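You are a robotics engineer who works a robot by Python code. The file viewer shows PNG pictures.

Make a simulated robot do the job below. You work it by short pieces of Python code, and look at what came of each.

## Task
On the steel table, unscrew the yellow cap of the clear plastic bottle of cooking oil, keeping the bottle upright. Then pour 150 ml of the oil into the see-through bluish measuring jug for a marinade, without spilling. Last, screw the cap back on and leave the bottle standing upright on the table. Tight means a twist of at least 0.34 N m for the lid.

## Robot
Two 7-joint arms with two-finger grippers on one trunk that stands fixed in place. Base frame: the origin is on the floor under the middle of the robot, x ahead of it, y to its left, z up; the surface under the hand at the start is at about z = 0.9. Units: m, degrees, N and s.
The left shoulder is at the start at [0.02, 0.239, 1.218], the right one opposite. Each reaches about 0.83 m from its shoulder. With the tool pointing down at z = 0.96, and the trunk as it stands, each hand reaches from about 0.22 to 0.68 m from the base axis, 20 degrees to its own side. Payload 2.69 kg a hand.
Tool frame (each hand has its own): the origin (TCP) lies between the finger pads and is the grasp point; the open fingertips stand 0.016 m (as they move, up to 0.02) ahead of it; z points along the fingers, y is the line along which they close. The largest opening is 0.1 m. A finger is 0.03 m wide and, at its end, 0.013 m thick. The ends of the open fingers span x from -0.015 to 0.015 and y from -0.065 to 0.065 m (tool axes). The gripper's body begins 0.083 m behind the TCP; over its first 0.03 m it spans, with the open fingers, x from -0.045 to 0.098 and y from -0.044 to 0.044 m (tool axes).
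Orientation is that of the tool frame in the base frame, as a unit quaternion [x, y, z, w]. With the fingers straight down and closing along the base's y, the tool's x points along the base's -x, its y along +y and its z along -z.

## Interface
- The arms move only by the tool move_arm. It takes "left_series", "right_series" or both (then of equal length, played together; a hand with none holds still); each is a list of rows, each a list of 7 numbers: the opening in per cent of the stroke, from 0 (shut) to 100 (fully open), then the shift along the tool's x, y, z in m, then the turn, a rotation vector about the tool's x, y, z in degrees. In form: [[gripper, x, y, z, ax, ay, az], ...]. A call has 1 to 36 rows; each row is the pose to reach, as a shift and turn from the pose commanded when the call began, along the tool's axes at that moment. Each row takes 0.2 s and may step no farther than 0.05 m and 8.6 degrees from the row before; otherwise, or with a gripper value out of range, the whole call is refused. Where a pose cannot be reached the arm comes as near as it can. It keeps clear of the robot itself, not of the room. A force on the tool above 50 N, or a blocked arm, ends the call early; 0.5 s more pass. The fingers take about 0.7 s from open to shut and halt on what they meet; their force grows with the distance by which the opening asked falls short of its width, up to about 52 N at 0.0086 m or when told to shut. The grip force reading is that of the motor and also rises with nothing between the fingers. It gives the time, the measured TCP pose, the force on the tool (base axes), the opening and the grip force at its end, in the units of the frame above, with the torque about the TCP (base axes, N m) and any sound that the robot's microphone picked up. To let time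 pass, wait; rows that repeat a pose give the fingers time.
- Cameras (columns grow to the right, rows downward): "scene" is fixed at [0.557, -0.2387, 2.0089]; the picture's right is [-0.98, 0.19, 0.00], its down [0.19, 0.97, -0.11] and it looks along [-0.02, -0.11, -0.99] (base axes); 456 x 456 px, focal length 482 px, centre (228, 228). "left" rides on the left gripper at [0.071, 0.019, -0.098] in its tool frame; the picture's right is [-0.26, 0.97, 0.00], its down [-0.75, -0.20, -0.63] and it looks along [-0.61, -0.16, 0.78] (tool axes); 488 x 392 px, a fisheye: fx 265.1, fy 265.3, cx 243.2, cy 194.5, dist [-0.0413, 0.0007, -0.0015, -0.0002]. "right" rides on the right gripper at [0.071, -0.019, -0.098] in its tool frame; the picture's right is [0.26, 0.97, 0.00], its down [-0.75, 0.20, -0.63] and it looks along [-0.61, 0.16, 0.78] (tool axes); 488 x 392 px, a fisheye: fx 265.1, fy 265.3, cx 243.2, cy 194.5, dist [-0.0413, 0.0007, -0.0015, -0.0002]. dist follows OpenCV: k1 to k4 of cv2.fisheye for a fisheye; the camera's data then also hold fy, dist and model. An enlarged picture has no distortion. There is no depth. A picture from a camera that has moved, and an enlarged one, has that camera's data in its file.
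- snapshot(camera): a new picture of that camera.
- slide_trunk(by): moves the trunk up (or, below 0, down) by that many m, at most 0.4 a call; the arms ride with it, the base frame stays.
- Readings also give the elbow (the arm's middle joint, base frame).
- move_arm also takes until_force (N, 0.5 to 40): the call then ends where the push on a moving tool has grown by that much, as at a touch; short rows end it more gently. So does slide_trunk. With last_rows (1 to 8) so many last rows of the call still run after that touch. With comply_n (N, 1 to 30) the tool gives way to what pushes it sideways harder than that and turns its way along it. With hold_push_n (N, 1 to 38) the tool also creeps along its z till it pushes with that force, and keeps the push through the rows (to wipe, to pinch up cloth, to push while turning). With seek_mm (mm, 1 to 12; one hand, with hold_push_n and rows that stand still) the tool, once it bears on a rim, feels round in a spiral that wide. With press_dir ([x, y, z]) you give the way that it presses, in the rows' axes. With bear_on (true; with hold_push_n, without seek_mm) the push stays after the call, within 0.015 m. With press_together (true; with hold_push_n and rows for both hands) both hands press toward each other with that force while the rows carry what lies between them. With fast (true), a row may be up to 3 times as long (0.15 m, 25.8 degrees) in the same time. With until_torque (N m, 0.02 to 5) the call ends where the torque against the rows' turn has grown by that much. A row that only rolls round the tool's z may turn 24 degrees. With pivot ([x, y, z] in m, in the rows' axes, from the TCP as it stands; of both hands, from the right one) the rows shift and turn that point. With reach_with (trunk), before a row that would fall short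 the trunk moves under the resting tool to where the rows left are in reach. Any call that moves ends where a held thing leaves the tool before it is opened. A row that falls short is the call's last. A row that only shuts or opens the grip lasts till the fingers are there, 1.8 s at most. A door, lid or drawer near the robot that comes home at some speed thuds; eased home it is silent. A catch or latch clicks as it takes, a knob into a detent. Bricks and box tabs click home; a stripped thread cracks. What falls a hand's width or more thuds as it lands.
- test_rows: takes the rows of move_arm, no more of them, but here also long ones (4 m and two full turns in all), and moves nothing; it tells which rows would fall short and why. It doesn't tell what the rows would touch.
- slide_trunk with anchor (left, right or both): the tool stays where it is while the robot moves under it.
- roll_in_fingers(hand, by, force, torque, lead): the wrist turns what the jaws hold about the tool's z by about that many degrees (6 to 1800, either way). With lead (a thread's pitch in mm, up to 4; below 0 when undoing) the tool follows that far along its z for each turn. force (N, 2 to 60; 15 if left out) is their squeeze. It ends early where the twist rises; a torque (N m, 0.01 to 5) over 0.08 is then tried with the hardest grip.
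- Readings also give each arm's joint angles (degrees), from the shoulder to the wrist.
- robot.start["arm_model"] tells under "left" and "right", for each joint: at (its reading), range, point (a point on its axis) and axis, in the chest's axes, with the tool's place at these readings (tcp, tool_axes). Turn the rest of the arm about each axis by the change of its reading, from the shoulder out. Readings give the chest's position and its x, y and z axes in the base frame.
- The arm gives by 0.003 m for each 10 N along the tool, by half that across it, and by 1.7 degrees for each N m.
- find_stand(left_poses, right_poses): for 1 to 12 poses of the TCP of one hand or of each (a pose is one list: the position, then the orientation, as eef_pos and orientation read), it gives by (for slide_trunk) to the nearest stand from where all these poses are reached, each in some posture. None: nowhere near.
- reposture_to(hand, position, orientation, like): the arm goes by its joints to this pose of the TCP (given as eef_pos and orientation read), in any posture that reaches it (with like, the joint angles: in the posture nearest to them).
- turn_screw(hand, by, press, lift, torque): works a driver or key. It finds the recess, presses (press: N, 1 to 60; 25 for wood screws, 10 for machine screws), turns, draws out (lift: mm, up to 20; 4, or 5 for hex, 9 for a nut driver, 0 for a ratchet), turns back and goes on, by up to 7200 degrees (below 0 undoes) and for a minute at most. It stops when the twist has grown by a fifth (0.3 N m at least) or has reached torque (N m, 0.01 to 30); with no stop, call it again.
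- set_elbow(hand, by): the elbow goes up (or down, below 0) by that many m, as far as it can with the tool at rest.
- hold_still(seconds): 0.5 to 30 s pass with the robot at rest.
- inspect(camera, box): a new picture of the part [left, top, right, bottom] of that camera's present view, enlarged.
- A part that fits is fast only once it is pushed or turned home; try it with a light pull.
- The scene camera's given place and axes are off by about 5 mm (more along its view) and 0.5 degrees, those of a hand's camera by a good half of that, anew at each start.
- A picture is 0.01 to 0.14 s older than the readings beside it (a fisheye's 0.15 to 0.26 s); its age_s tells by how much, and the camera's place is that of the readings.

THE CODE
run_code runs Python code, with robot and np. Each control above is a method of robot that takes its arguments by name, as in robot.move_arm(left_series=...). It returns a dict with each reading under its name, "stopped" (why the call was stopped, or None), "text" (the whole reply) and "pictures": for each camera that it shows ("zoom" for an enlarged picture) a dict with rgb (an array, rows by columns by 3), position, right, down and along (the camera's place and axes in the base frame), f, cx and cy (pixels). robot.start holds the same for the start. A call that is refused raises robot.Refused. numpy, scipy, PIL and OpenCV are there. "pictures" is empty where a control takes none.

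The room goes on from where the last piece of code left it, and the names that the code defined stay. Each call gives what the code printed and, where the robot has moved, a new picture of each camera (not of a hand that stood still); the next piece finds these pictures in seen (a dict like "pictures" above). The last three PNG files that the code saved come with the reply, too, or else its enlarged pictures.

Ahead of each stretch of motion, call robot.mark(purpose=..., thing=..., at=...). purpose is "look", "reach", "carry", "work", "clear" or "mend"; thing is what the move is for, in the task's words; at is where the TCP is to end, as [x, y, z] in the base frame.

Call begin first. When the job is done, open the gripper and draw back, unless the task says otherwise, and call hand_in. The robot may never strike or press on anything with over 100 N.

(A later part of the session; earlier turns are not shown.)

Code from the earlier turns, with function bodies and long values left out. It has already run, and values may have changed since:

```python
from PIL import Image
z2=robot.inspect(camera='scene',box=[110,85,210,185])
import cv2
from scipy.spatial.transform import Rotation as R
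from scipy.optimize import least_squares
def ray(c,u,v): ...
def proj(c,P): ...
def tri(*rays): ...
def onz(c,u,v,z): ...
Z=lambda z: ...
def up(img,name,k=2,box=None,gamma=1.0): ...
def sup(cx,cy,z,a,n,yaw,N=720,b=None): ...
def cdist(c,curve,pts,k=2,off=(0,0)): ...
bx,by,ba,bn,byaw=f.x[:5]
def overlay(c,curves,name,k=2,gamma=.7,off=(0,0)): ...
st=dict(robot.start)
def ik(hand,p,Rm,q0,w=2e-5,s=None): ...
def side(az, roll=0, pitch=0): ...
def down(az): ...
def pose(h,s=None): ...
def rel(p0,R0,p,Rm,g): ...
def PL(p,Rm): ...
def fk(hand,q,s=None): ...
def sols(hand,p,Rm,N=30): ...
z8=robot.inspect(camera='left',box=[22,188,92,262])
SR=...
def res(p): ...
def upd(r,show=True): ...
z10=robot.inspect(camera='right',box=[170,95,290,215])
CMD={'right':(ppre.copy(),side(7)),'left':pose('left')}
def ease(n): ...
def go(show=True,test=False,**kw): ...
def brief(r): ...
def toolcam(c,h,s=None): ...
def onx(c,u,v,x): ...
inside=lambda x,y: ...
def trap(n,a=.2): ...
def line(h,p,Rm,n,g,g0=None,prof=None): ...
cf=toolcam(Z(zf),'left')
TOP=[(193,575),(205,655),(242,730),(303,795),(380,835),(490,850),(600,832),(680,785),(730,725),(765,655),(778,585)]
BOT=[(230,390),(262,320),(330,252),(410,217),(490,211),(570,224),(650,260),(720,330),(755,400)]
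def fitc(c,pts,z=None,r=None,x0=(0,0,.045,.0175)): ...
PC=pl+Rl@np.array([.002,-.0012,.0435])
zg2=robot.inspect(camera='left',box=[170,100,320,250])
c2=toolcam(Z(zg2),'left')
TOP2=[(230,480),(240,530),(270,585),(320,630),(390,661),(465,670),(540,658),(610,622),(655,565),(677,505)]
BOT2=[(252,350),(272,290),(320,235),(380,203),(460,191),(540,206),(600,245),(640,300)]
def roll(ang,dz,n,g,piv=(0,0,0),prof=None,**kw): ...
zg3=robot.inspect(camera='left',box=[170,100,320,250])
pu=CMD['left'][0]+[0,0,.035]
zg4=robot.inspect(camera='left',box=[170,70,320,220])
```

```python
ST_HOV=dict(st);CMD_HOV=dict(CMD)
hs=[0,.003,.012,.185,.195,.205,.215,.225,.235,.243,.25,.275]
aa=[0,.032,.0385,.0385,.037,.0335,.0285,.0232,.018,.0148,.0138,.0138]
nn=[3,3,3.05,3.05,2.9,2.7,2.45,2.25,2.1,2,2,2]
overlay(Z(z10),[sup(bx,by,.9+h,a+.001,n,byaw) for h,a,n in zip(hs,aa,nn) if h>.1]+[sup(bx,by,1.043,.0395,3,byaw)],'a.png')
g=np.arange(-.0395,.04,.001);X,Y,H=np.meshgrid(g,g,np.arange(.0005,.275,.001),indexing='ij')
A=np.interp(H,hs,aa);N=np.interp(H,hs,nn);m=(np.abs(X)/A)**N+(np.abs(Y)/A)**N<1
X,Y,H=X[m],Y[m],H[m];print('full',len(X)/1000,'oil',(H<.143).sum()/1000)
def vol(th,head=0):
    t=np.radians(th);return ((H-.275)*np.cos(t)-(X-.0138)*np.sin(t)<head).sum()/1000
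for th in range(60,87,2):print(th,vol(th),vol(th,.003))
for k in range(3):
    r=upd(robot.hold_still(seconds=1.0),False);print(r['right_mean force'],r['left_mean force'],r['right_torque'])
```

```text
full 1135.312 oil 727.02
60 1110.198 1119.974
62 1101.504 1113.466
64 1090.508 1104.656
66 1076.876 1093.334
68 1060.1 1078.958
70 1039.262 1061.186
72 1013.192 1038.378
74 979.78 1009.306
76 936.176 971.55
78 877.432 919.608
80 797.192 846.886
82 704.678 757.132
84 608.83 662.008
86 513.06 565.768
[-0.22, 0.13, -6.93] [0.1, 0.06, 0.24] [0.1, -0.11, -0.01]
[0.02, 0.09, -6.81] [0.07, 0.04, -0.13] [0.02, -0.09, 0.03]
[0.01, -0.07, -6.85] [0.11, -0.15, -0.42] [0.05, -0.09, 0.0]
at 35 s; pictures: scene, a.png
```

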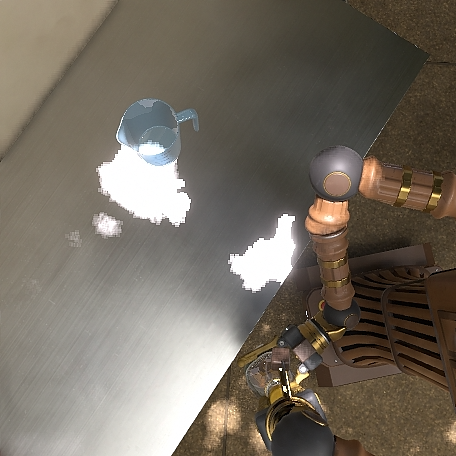

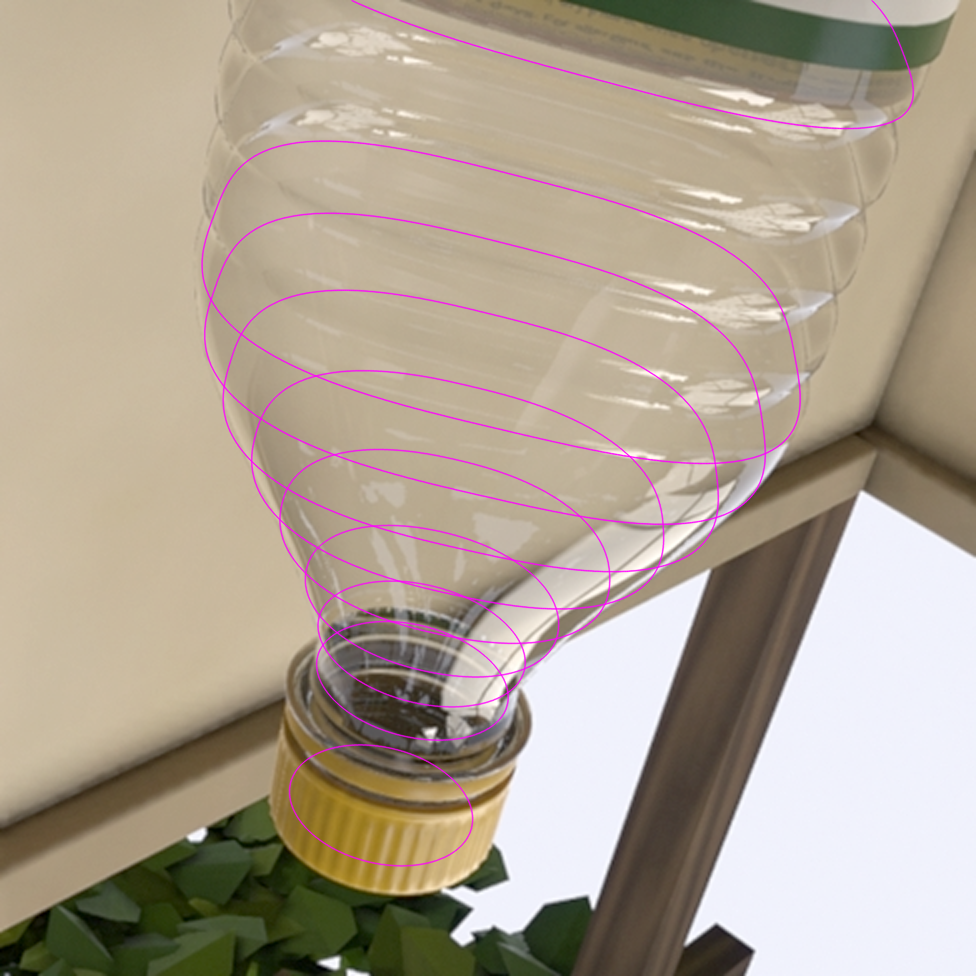

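```python
LIP=np.array([-.155,-.0138,-.0185]);JC=np.array([.643,-.579]);PAZ=-17
def pour_pose(th,az=None):
    az=PAZ if az is None else az
    Rm=side(az,th);u=np.array([np.cos(np.radians(az+90)),np.sin(np.radians(az+90))])
    lip=np.r_[JC+.018*u,1.075+max(0,82-th)*.0014]
    return lip-Rm@LIP,Rm
def cam_at(c_tool,p,Rm):
    d=dict(c_tool);d['position']=p+Rm@c_tool['position']
    for k in('right','down','along'): d[k]=Rm@c_tool[k]
    return d
cr=toolcam(robot.snapshot(camera='right')['pictures']['right'],'right')
overlay(cam_at(cr,*pour_pose(85)),[sup(*JC,z,rr_,2,0) for z,rr_ in[(.9,.052),(.92,.053),(1.044,.061)]],'a.png')
TH0=76
pe,Re=pour_pose(TH0);p0=CMD['right'][0];print(p0,pe)
def sm(x): x=np.clip(x,0,1);return x*x*(3-2*x)
def carry_path(n,p0,pe,th0):
    out=[]
    for t in np.arange(0,n+1)/n:
        s=sm(t/.8);p=p0+(pe-p0)*s;p[2]=p0[2]+(pe[2]-p0[2])*sm((t-.08)/.35)
        out.append((p,side(28+(PAZ-28)*s,th0*sm((t-.3)/.7)),0))
    return out
path=carry_path(32,p0,pe,TH0)[1:]
B=np.vstack([sup(0,0,h,np.interp(h,hs[1:],aa[1:])+.002+(.004 if h>.245 else 0),np.interp(h,hs,nn),0,48) for h in np.arange(0,.2751,.005)])
BT=np.c_[.12-B[:,2],B[:,1],B[:,0]-.0185]
JP=np.vstack([sup(*JC,z,np.interp(z,[.9,1.045],[.052,.061]),2,0,72) for z in np.arange(.9,1.046,.005)])
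from scipy.spatial import cKDTree
JT=cKDTree(JP)
for p,Rm,_ in path[::2]+[(*pour_pose(t),0) for t in(76,82,87)]:
    Wp=BT@Rm.T+p;print(p,'tilt %.0f low %.3f top %.3f jug %.3f'%(np.degrees(np.arccos(-Rm[2,0])),Wp[:,2].min(),Wp[:,2].max(),JT.query(Wp)[0].min()),p+Rm@LIP)
print(go(right=path,test=True))
```

```text
[ 0.5213 -0.0363  1.032 ] [ 0.7109 -0.4202  1.0593]
[ 0.5222 -0.038   1.032 ] tilt 0 low 0.912 top 1.187 jug 0.446 [ 0.5123 -0.0589  1.187 ]
[ 0.5285 -0.0509  1.0321] tilt 0 low 0.912 top 1.187 jug 0.433 [ 0.5181 -0.0715  1.1871]
[ 0.5402 -0.0745  1.0353] tilt 0 low 0.915 top 1.190 jug 0.409 [ 0.5287 -0.0946  1.1903]
[ 0.5561 -0.1067  1.0415] tilt 0 low 0.921 top 1.196 jug 0.375 [ 0.5434 -0.126   1.1965]
[ 0.5751 -0.1453  1.0487] tilt 0 low 0.929 top 1.204 jug 0.336 [ 0.5609 -0.1635  1.2037]
[ 0.5963 -0.188   1.0551] tilt 1 low 0.935 top 1.210 jug 0.292 [ 0.5809 -0.2072  1.2099]
[ 0.6183 -0.2327  1.0589] tilt 5 low 0.937 top 1.215 jug 0.246 [ 0.6022 -0.2608  1.2123]
[ 0.6403 -0.2772  1.0593] tilt 11 low 0.935 top 1.215 jug 0.199 [ 0.6216 -0.3206  1.2087]
[ 0.6611 -0.3193  1.0593] tilt 19 low 0.935 top 1.212 jug 0.153 [ 0.6369 -0.3819  1.2009]
[ 0.6796 -0.3568  1.0593] tilt 29 low 0.938 top 1.205 jug 0.111 [ 0.6469 -0.4395  1.1883]
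[ 0.6947 -0.3875  1.0593] tilt 39 low 0.945 top 1.192 jug 0.076 [ 0.6521 -0.4887  1.171 ]
[ 0.7054 -0.4091  1.0593] tilt 49 low 0.955 top 1.176 jug 0.050 [ 0.6535 -0.5255  1.1505]
[ 0.7106 -0.4196  1.0593] tilt 58 low 0.967 top 1.157 jug 0.034 [ 0.6524 -0.5474  1.1288]
[ 0.7109 -0.4202  1.0593] tilt 66 low 0.979 top 1.140 jug 0.025 [ 0.6501 -0.5558  1.1089]
[ 0.7109 -0.4202  1.0593] tilt 72 low 0.989 top 1.125 jug 0.018 [ 0.6488 -0.56    1.0933]
[ 0.7109 -0.4202  1.0593] tilt 76 low 0.994 top 1.117 jug 0.014 [ 0.6483 -0.5616  1.0846]
[ 0.7109 -0.4202  1.0593] tilt 76 low 0.995 top 1.116 jug 0.013 [ 0.6483 -0.5618  1.0834]
[ 0.7114 -0.4186  1.0671] tilt 82 low 1.012 top 1.116 jug 0.013 [ 0.6483 -0.5618  1.075 ]
[ 0.7114 -0.4185  1.0807] tilt 87 low 1.035 top 1.125 jug 0.017 [ 0.6483 -0.5618  1.075 ]
right 32 max step 0.025100566817287912 5.418875824686924
every row is in reach
at 35 s; pictures: scene, a.png
```

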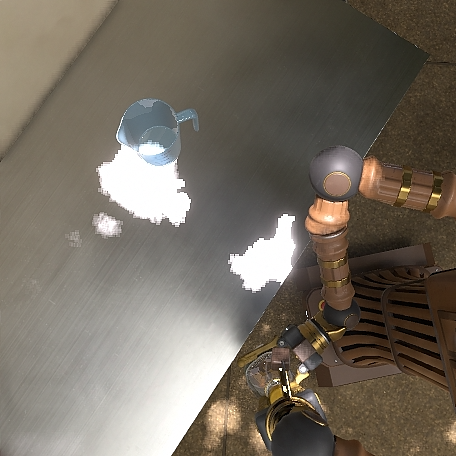

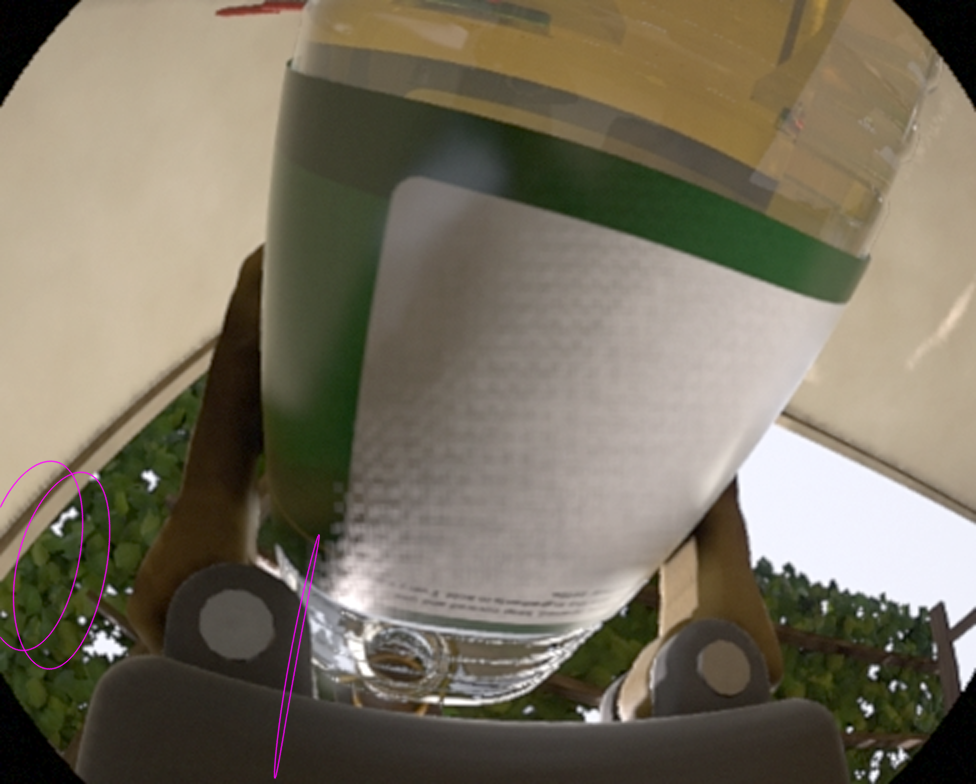

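```python
def pour_pose(th,az=None):
    az=PAZ if az is None else az
    Rm=side(az,th);u=np.array([np.cos(np.radians(az+90)),np.sin(np.radians(az+90))])
    lip=np.r_[JC+.018*u,1.078+max(0,82-th)*.0016]
    return lip-Rm@LIP,Rm
TH0=75;pe,Re=pour_pose(TH0);path=carry_path(32,p0,pe,TH0)[1:]
robot.mark(purpose='carry',thing='bottle of cooking oil, to the measuring jug',at=list(map(float,pe)))
r=go(right=path)
zs=robot.inspect(camera='scene',box=[95,85,205,195]);zr=robot.inspect(camera='right',box=[0,220,120,340])
up(Z(zs)['rgb'],'a.png',gamma=.8);overlay(Z(zr),[sup(*JC,z,rr_,2,0) for z,rr_ in[(.902,.052)]],'b.png',gamma=.8)
```

```text
stopped: None
time: 41.7
left_eef_pos: [0.5035, -0.0405, 1.2292]
left_orientation: [0.781, -0.624, -0.001, -0.001]
left_ft_force: [0.4, -0.2, -0.7]
left_torque: [0.0, -0.02, 0.01]
left_grip_width: 0.0354
left_grasp_force: 51.3
left_joint angles: [139.6, -15.9, 34.8, 52.8, -12.1, -85.0, 140.0]
right_eef_pos: [0.7104, -0.4195, 1.0606]
right_orientation: [0.509, 0.492, 0.34, 0.618]
right_ft_force: [0.1, -1.0, -6.8]
right_torque: [-0.22, -0.05, -0.01]
right_grip_width: 0.0907
right_grasp_force: 51.5
right_joint angles: [82.8, 51.0, 73.9, 80.1, -21.2, 51.2, 14.8]
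right joints allow a turn about the tool's z of: [200.0, -290.0]
chest position: [0.0219, -0.0005, 1.2195]
at 42 s; pictures: scene, right, a.png, b.png
```

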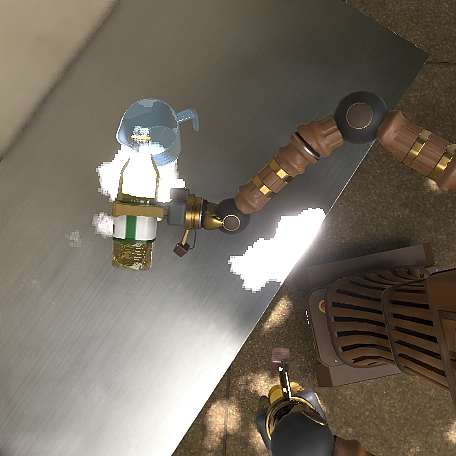

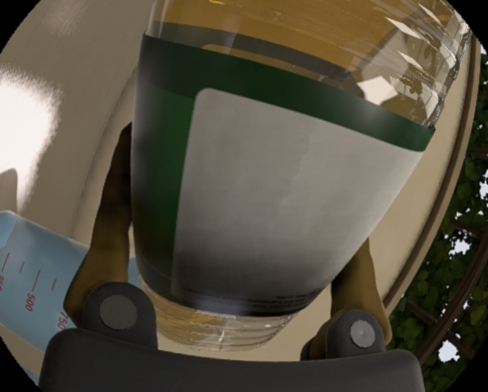

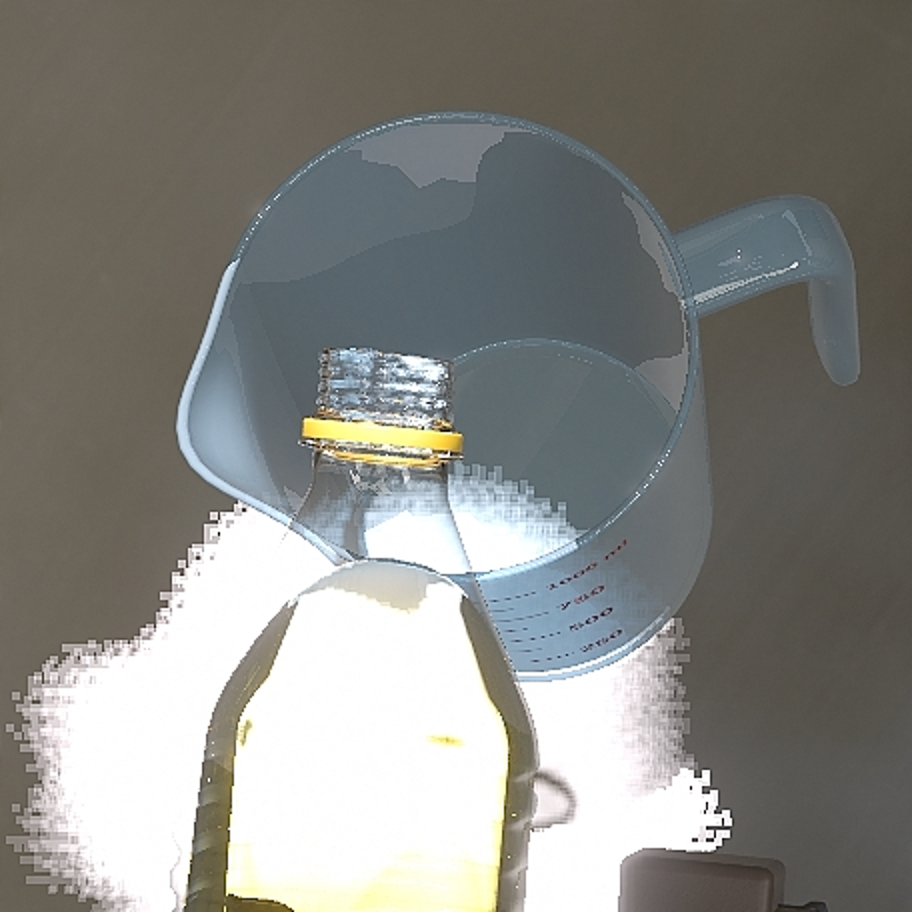

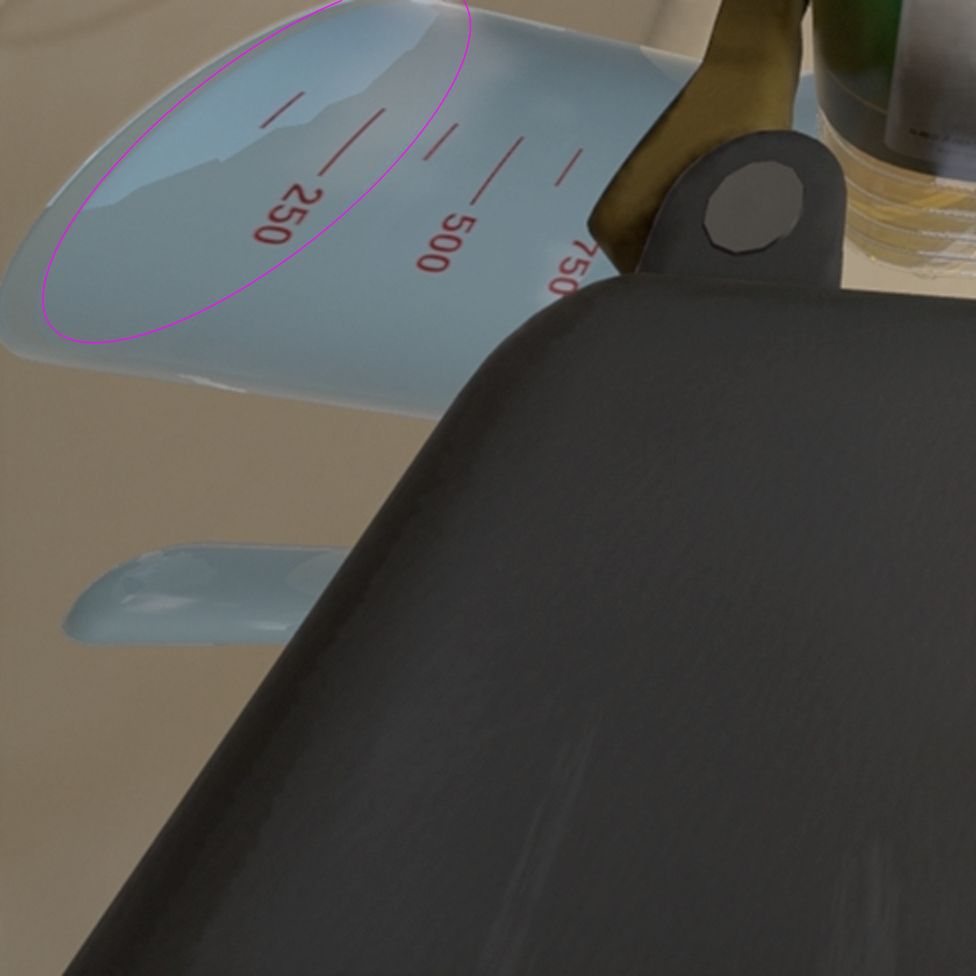

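```python
pr,Rr=pose('right');lipw=pr+Rr@LIP;print('lip',lipw,'tilt',np.degrees(np.arccos(-Rr[2,0])))
mc=pr+Rr@np.array([-.155,0,-.0185]);ms=onz(Z(zs),387/2,357/2,mc[2]);print(mc,ms)
for zrim in(1.036,1.044):
    Q=np.array([onz(Z(z2),u/2,v/2,zrim)[:2] for u,v in SR]);f=least_squares(lambda p:np.linalg.norm(Q-p[:2],axis=1)-p[2],[.64,-.58,.06]);print(zrim,f.x,'corr',f.x[:2]-(ms-mc)[:2])
print('250 mark',tri(ray(Z(zr),320/2,175/2),ray(Z(z8),756/2,317/2)),'500',tri(ray(Z(zr),472/2,204/2),ray(Z(z8),705/2,378/2)),'125',tri(ray(Z(zr),262/2,127/2),ray(Z(z8),795/2,301/2)))
r=upd(robot.hold_still(seconds=3.0),False);print(r['right_mean force'],r['left_mean force']);W0=r['right_mean force'][2]
zj0=robot.inspect(camera='scene',box=[112,95,188,171])
```

```text
lip [ 0.6476 -0.5604  1.088 ] tilt 74.79097528420483
[ 0.6487 -0.557   1.1013] [ 0.6631 -0.5649  1.1013]
1.036 [ 0.6534 -0.5878  0.0613] corr [ 0.6391 -0.5799]
1.044 [ 0.6526 -0.585   0.0608] corr [ 0.6383 -0.5771]
250 mark (array([ 0.6339, -0.5184,  0.9399]), [np.float64(0.002183044032901602), np.float64(0.0021830440329015217)]) 500 (array([ 0.634 , -0.5182,  0.9692]), [np.float64(0.0022462222547220655), np.float64(0.002246222254722298)]) 125 (array([ 0.6407, -0.5189,  0.9244]), [np.float64(0.0022907522143899503), np.float64(0.002290752214389713)])
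[0.13, -0.04, -7.04] [-0.01, -0.01, -0.13]
at 45 s; pictures: scene, 105_zoom.png
```

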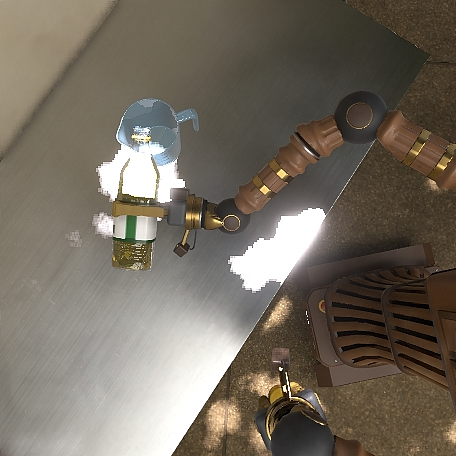

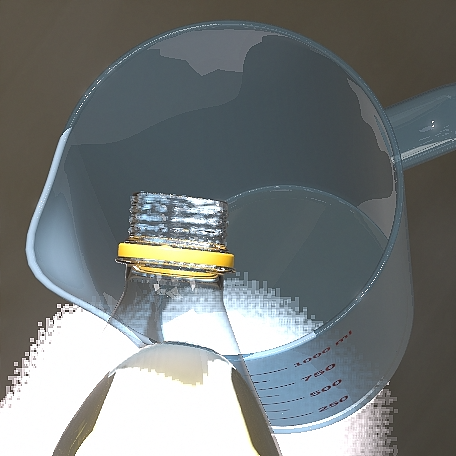

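```python
print([ (h,vol(74.8,h)) for h in(-.015,-.02,-.025)])
JC=np.array([.640,-.577]);TH=75
def tilt(th,n,show=False):
    global TH
    p0,R0=CMD['right'];d=p0-pour_pose(TH)[0]
    rows=[(pour_pose(TH+(th-TH)*s)[0]+d*(1-s),pour_pose(TH+(th-TH)*s)[1],0) for s in ease(n)]
    r=go(right=rows,show=show);TH=th
    print('t',r['time'],'tilt',round(np.degrees(np.arccos(-pose('right')[1][2,0])),2),r['stopped'],r['right_ft_force']);return r
def weigh(s):
    r=upd(robot.hold_still(seconds=s),False);ml=(r['right_mean force'][2]-W0)/9.81/.92*1000;print('t',r['time'],'ml',round(ml),r['right_torque'],[l for l in r['text'].split('\n') if 'ound' in l]);return ml
W0=-6.98
def look(tag=''):
    a=robot.inspect(camera='scene',box=[112,95,188,171]);b=robot.inspect(camera='right',box=[0,205,100,305])
    up(Z(a)['rgb'],'a.png',gamma=.8);up(Z(b)['rgb'],'b.png',gamma=.8);return a,b
robot.mark(purpose='work',thing='oil into the measuring jug',at=list(map(float,pour_pose(85)[0])))
tilt(83.5,8)
h=[]
for i in range(3):
    h.append(weigh(1.0))
    if h[-1]>125: tilt(78,3);break
la,lb=look()
```

```text
[(-0.015, np.float64(776.812)), (-0.02, np.float64(702.852)), (-0.025, np.float64(625.346))]
t 46.6 tilt 83.64 None [0.1, 0.2, -7.2]
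t 47.6 ml 7 [-0.12, -0.09, 0.03] []
t 48.6 ml 12 [-0.15, -0.13, 0.02] []
t 49.6 ml -37 [-0.16, -0.07, 0.0] []
at 50 s; pictures: scene, right, a.png, b.png
```

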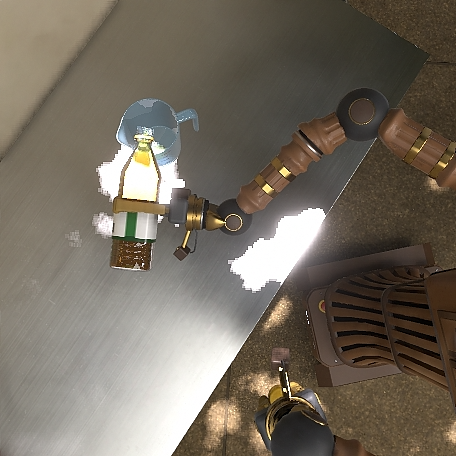

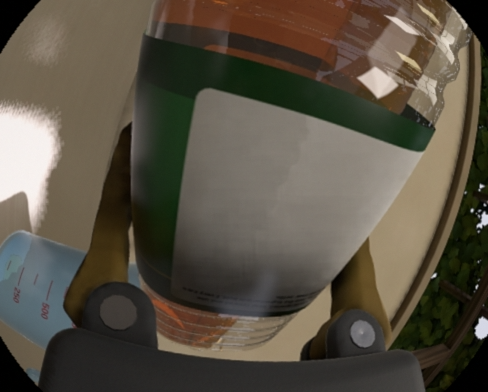

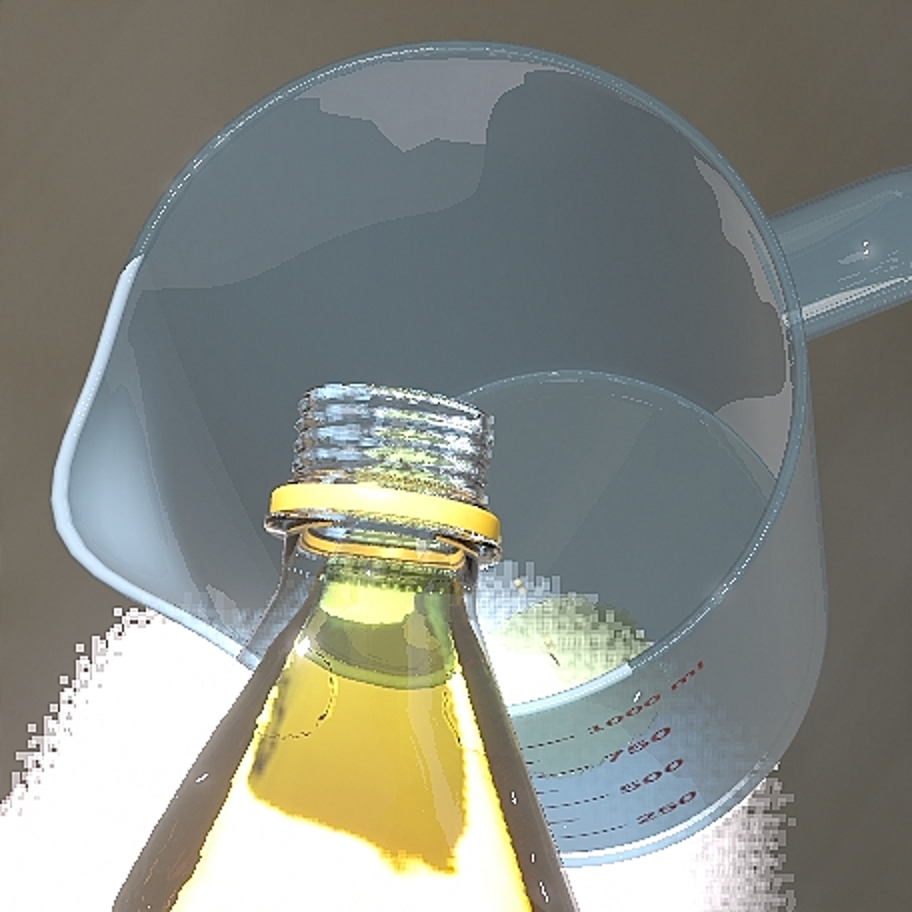

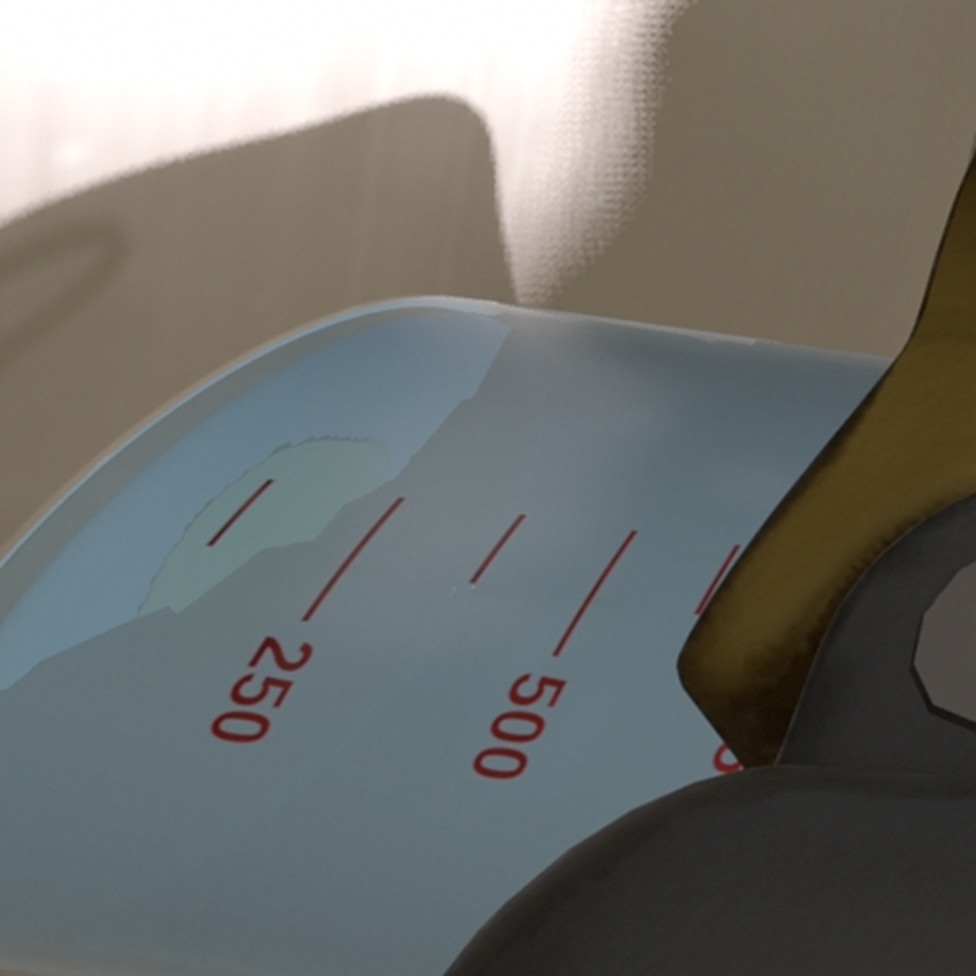

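```python
tilt(85.8,4)
h=[]
for i in range(3):
    h.append(weigh(1.0))
    if h[-1]>135: tilt(79,3);break
la,lb=look()
```

```text
t 52.8 tilt 85.77 None [0.5, -0.3, -6.5]
t 53.8 ml 14 [-0.11, -0.08, 0.0] []
t 54.8 ml 28 [-0.13, -0.09, -0.02] []
t 55.8 ml 51 [-0.15, -0.1, -0.02] []
at 56 s; pictures: scene, right, a.png, b.png
```

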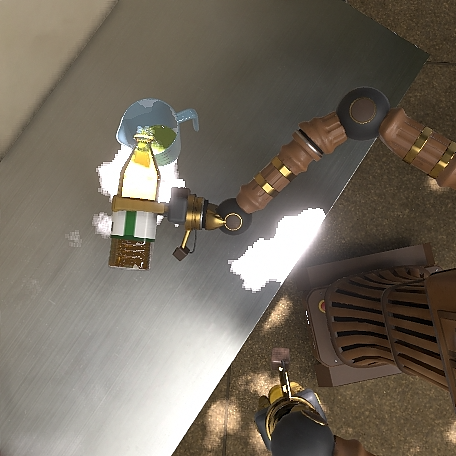

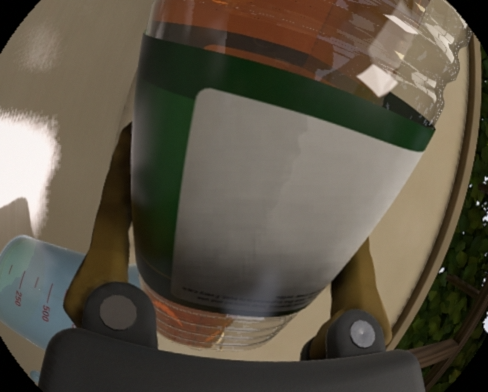

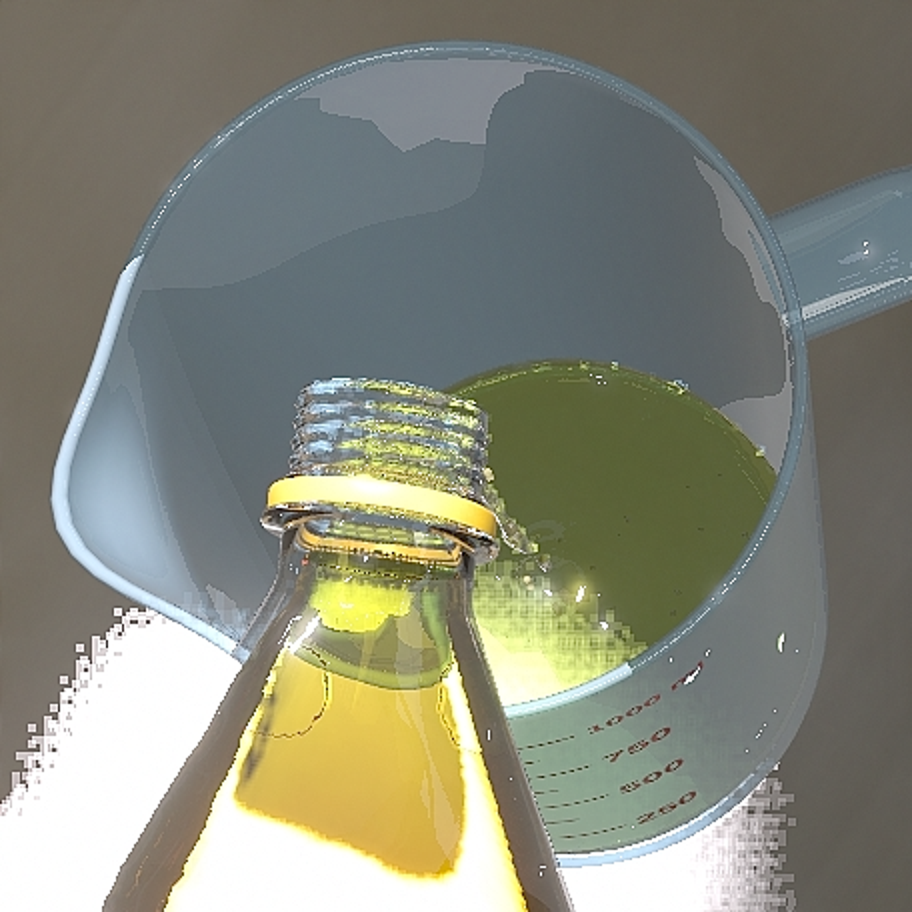

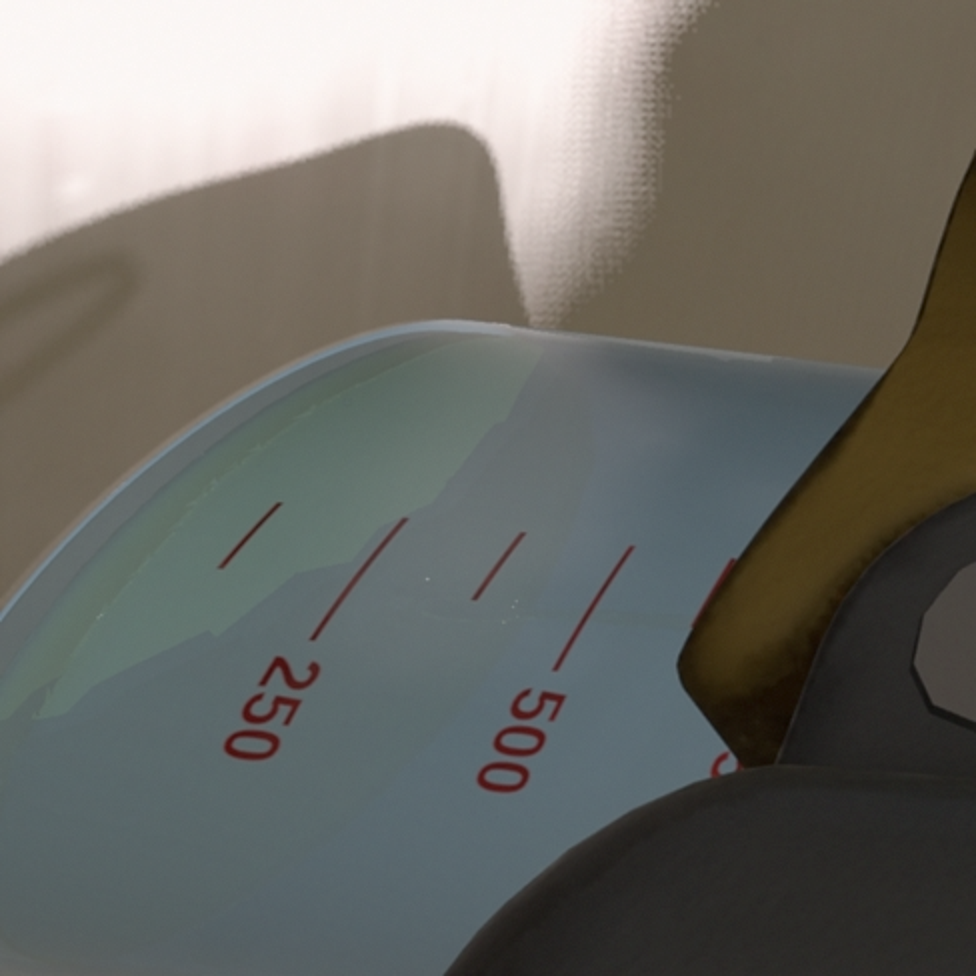

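```python
tilt(86.5,3)
weigh(1.5)
la,lb=look()
```

```text
t 58.7 tilt 86.32 None [-0.9, 0.3, -7.1]
t 60.2 ml 55 [-0.12, -0.06, 0.0] []
at 60 s; pictures: scene, a.png, b.png
```

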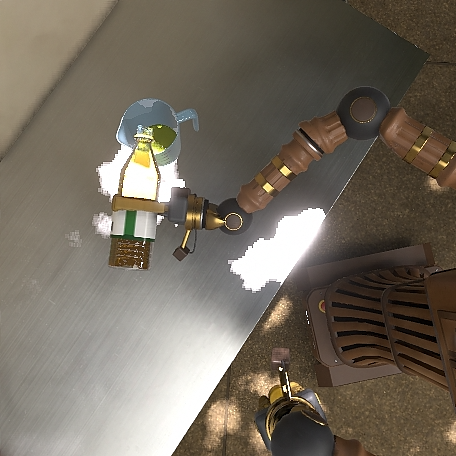

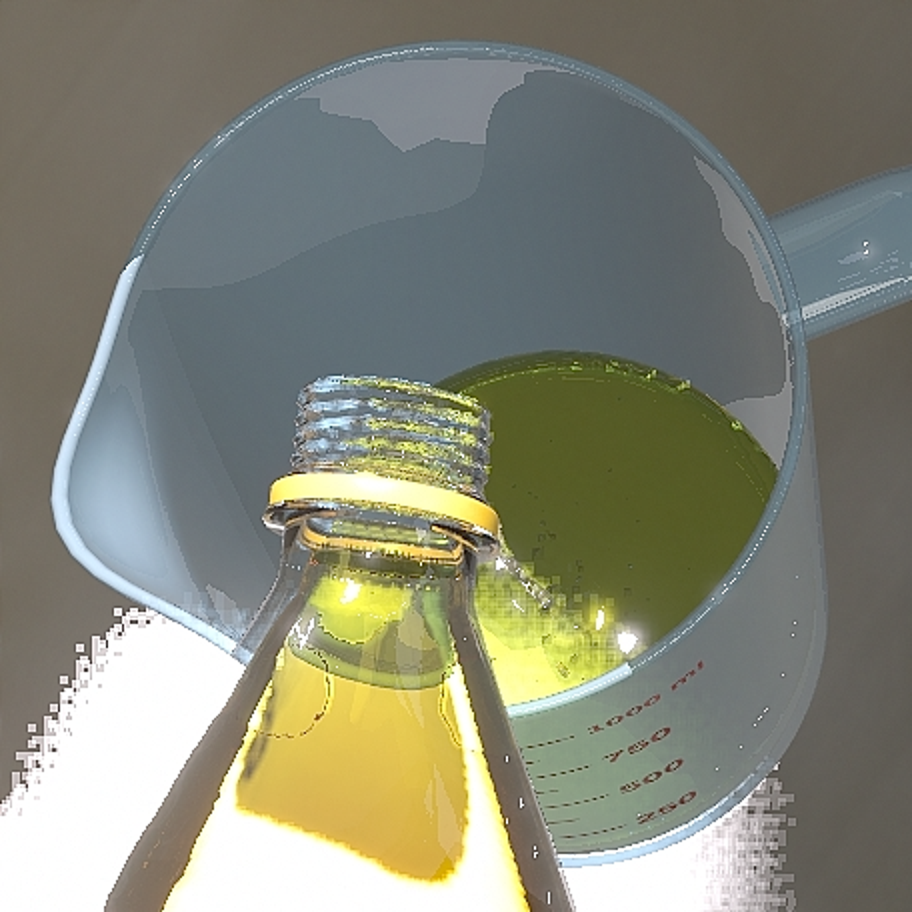

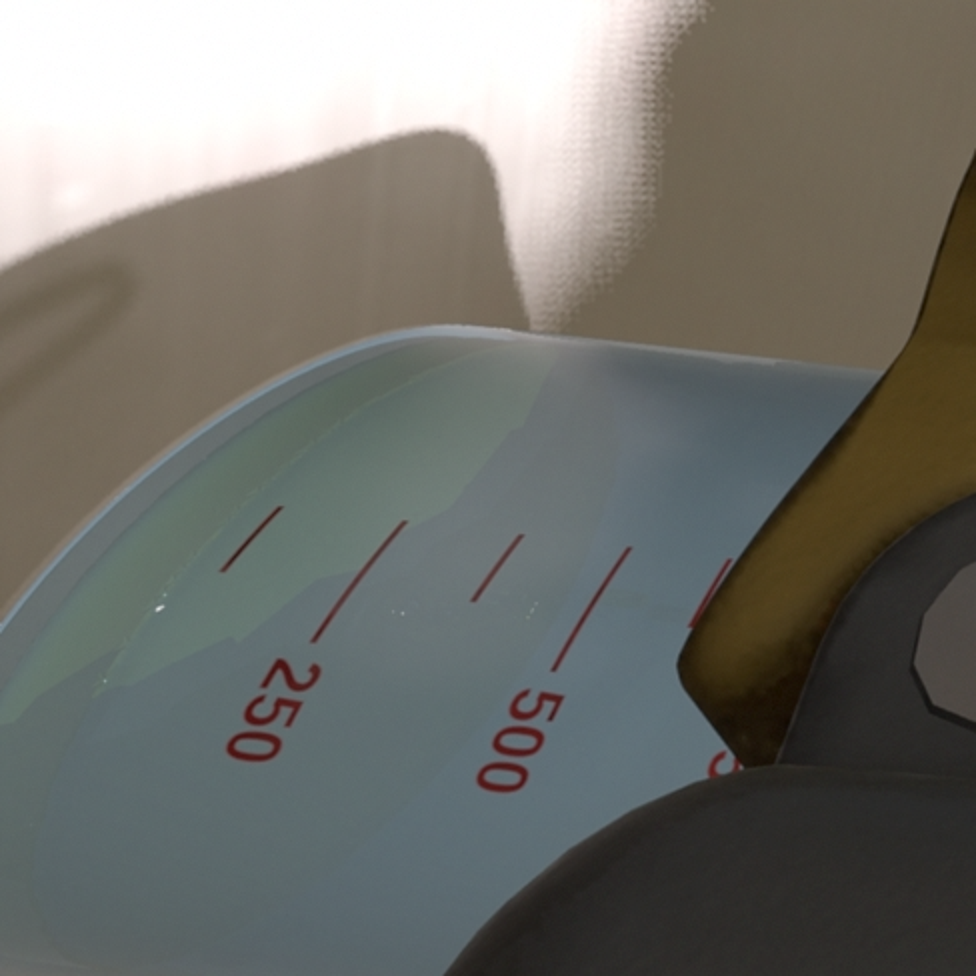

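```python
LOG=[(60.2,la,lb)]
weigh(2.0)
la,lb=look();LOG.append((st['time'],la,lb))
```

```text
t 64.2 ml 98 [-0.11, -0.08, -0.03] []
at 64 s; pictures: scene, a.png, b.png
```

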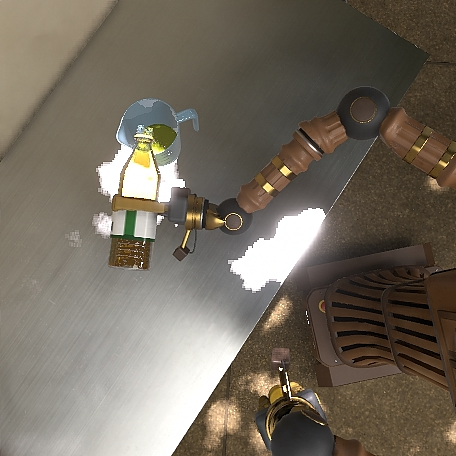

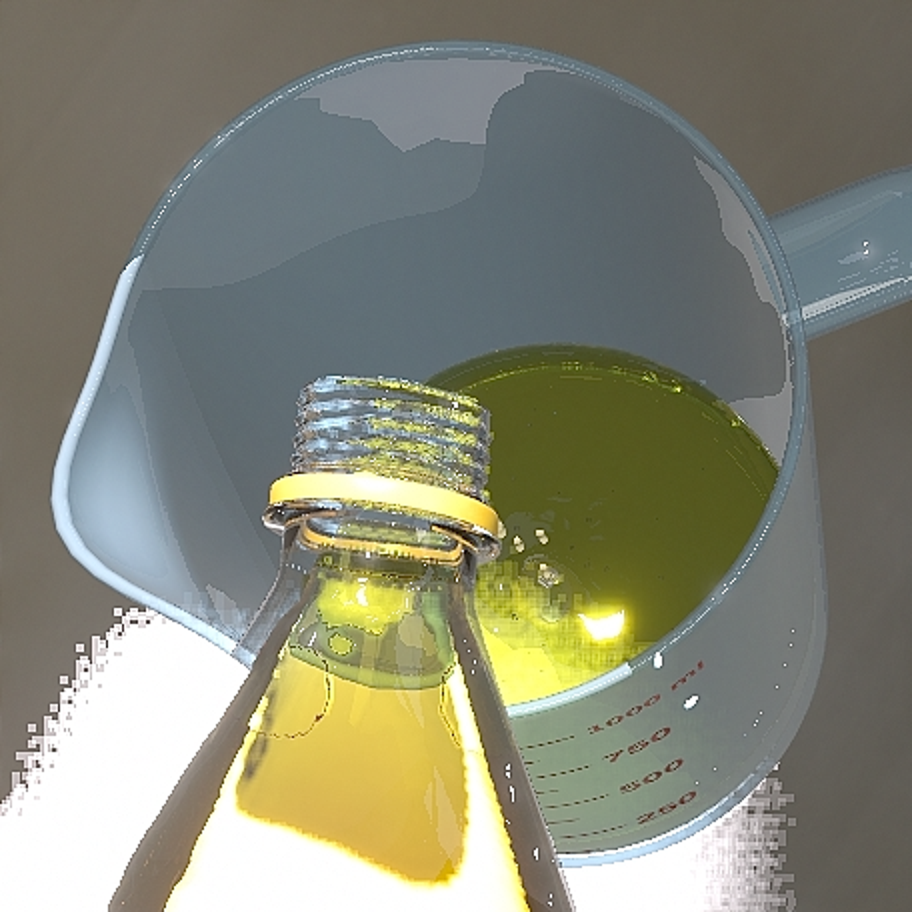

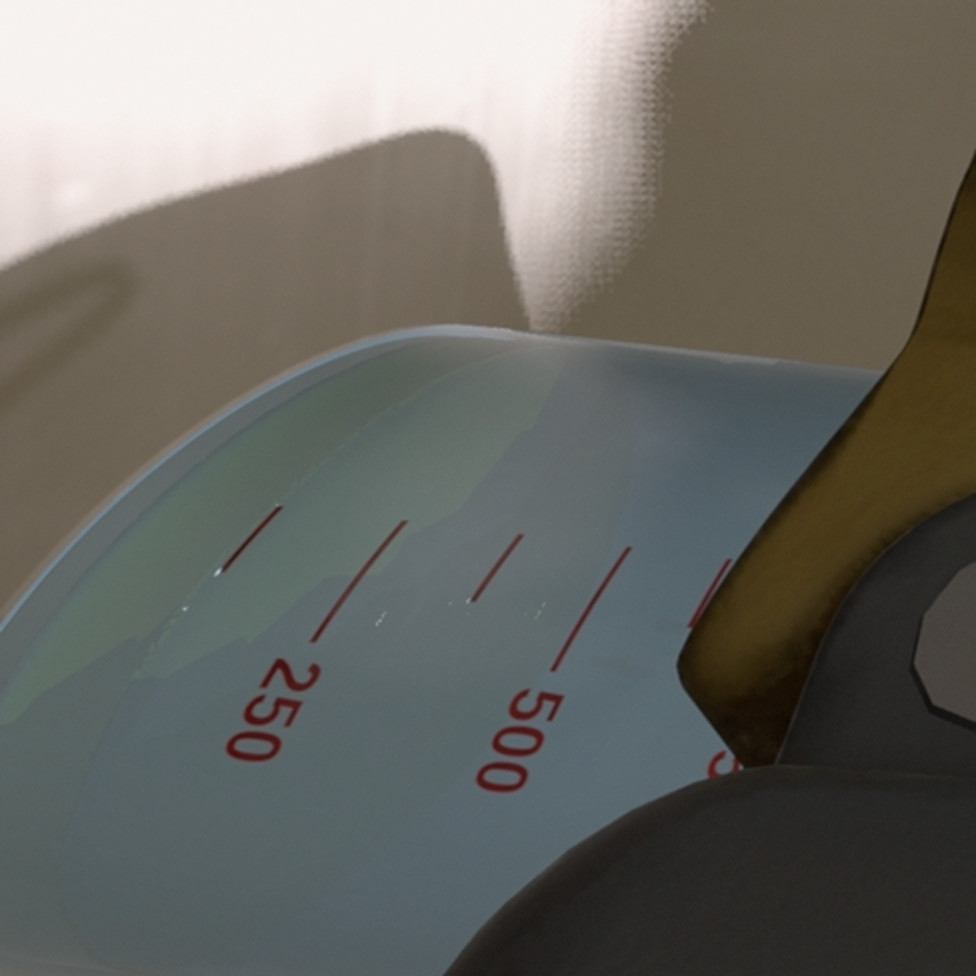

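```python
def enh(z,name):
    im=Z(z)['rgb'].astype(np.float32);im=cv2.GaussianBlur(im,(0,0),.8);d=(im[...,1]-im[...,2])/(im[...,1]+im[...,2]+1)
    d=np.clip((d+.08)/.16,0,1);Image.fromarray(cv2.resize((d*255).astype(np.uint8),None,fx=2,fy=2,interpolation=cv2.INTER_CUBIC)).save(name)
weigh(1.5)
la,lb=look();LOG.append((st['time'],la,lb));enh(lb,'c.png')
```

```text
t 67.7 ml 81 [-0.11, -0.04, -0.01] []
at 68 s; pictures: scene, a.png, b.png, c.png
```

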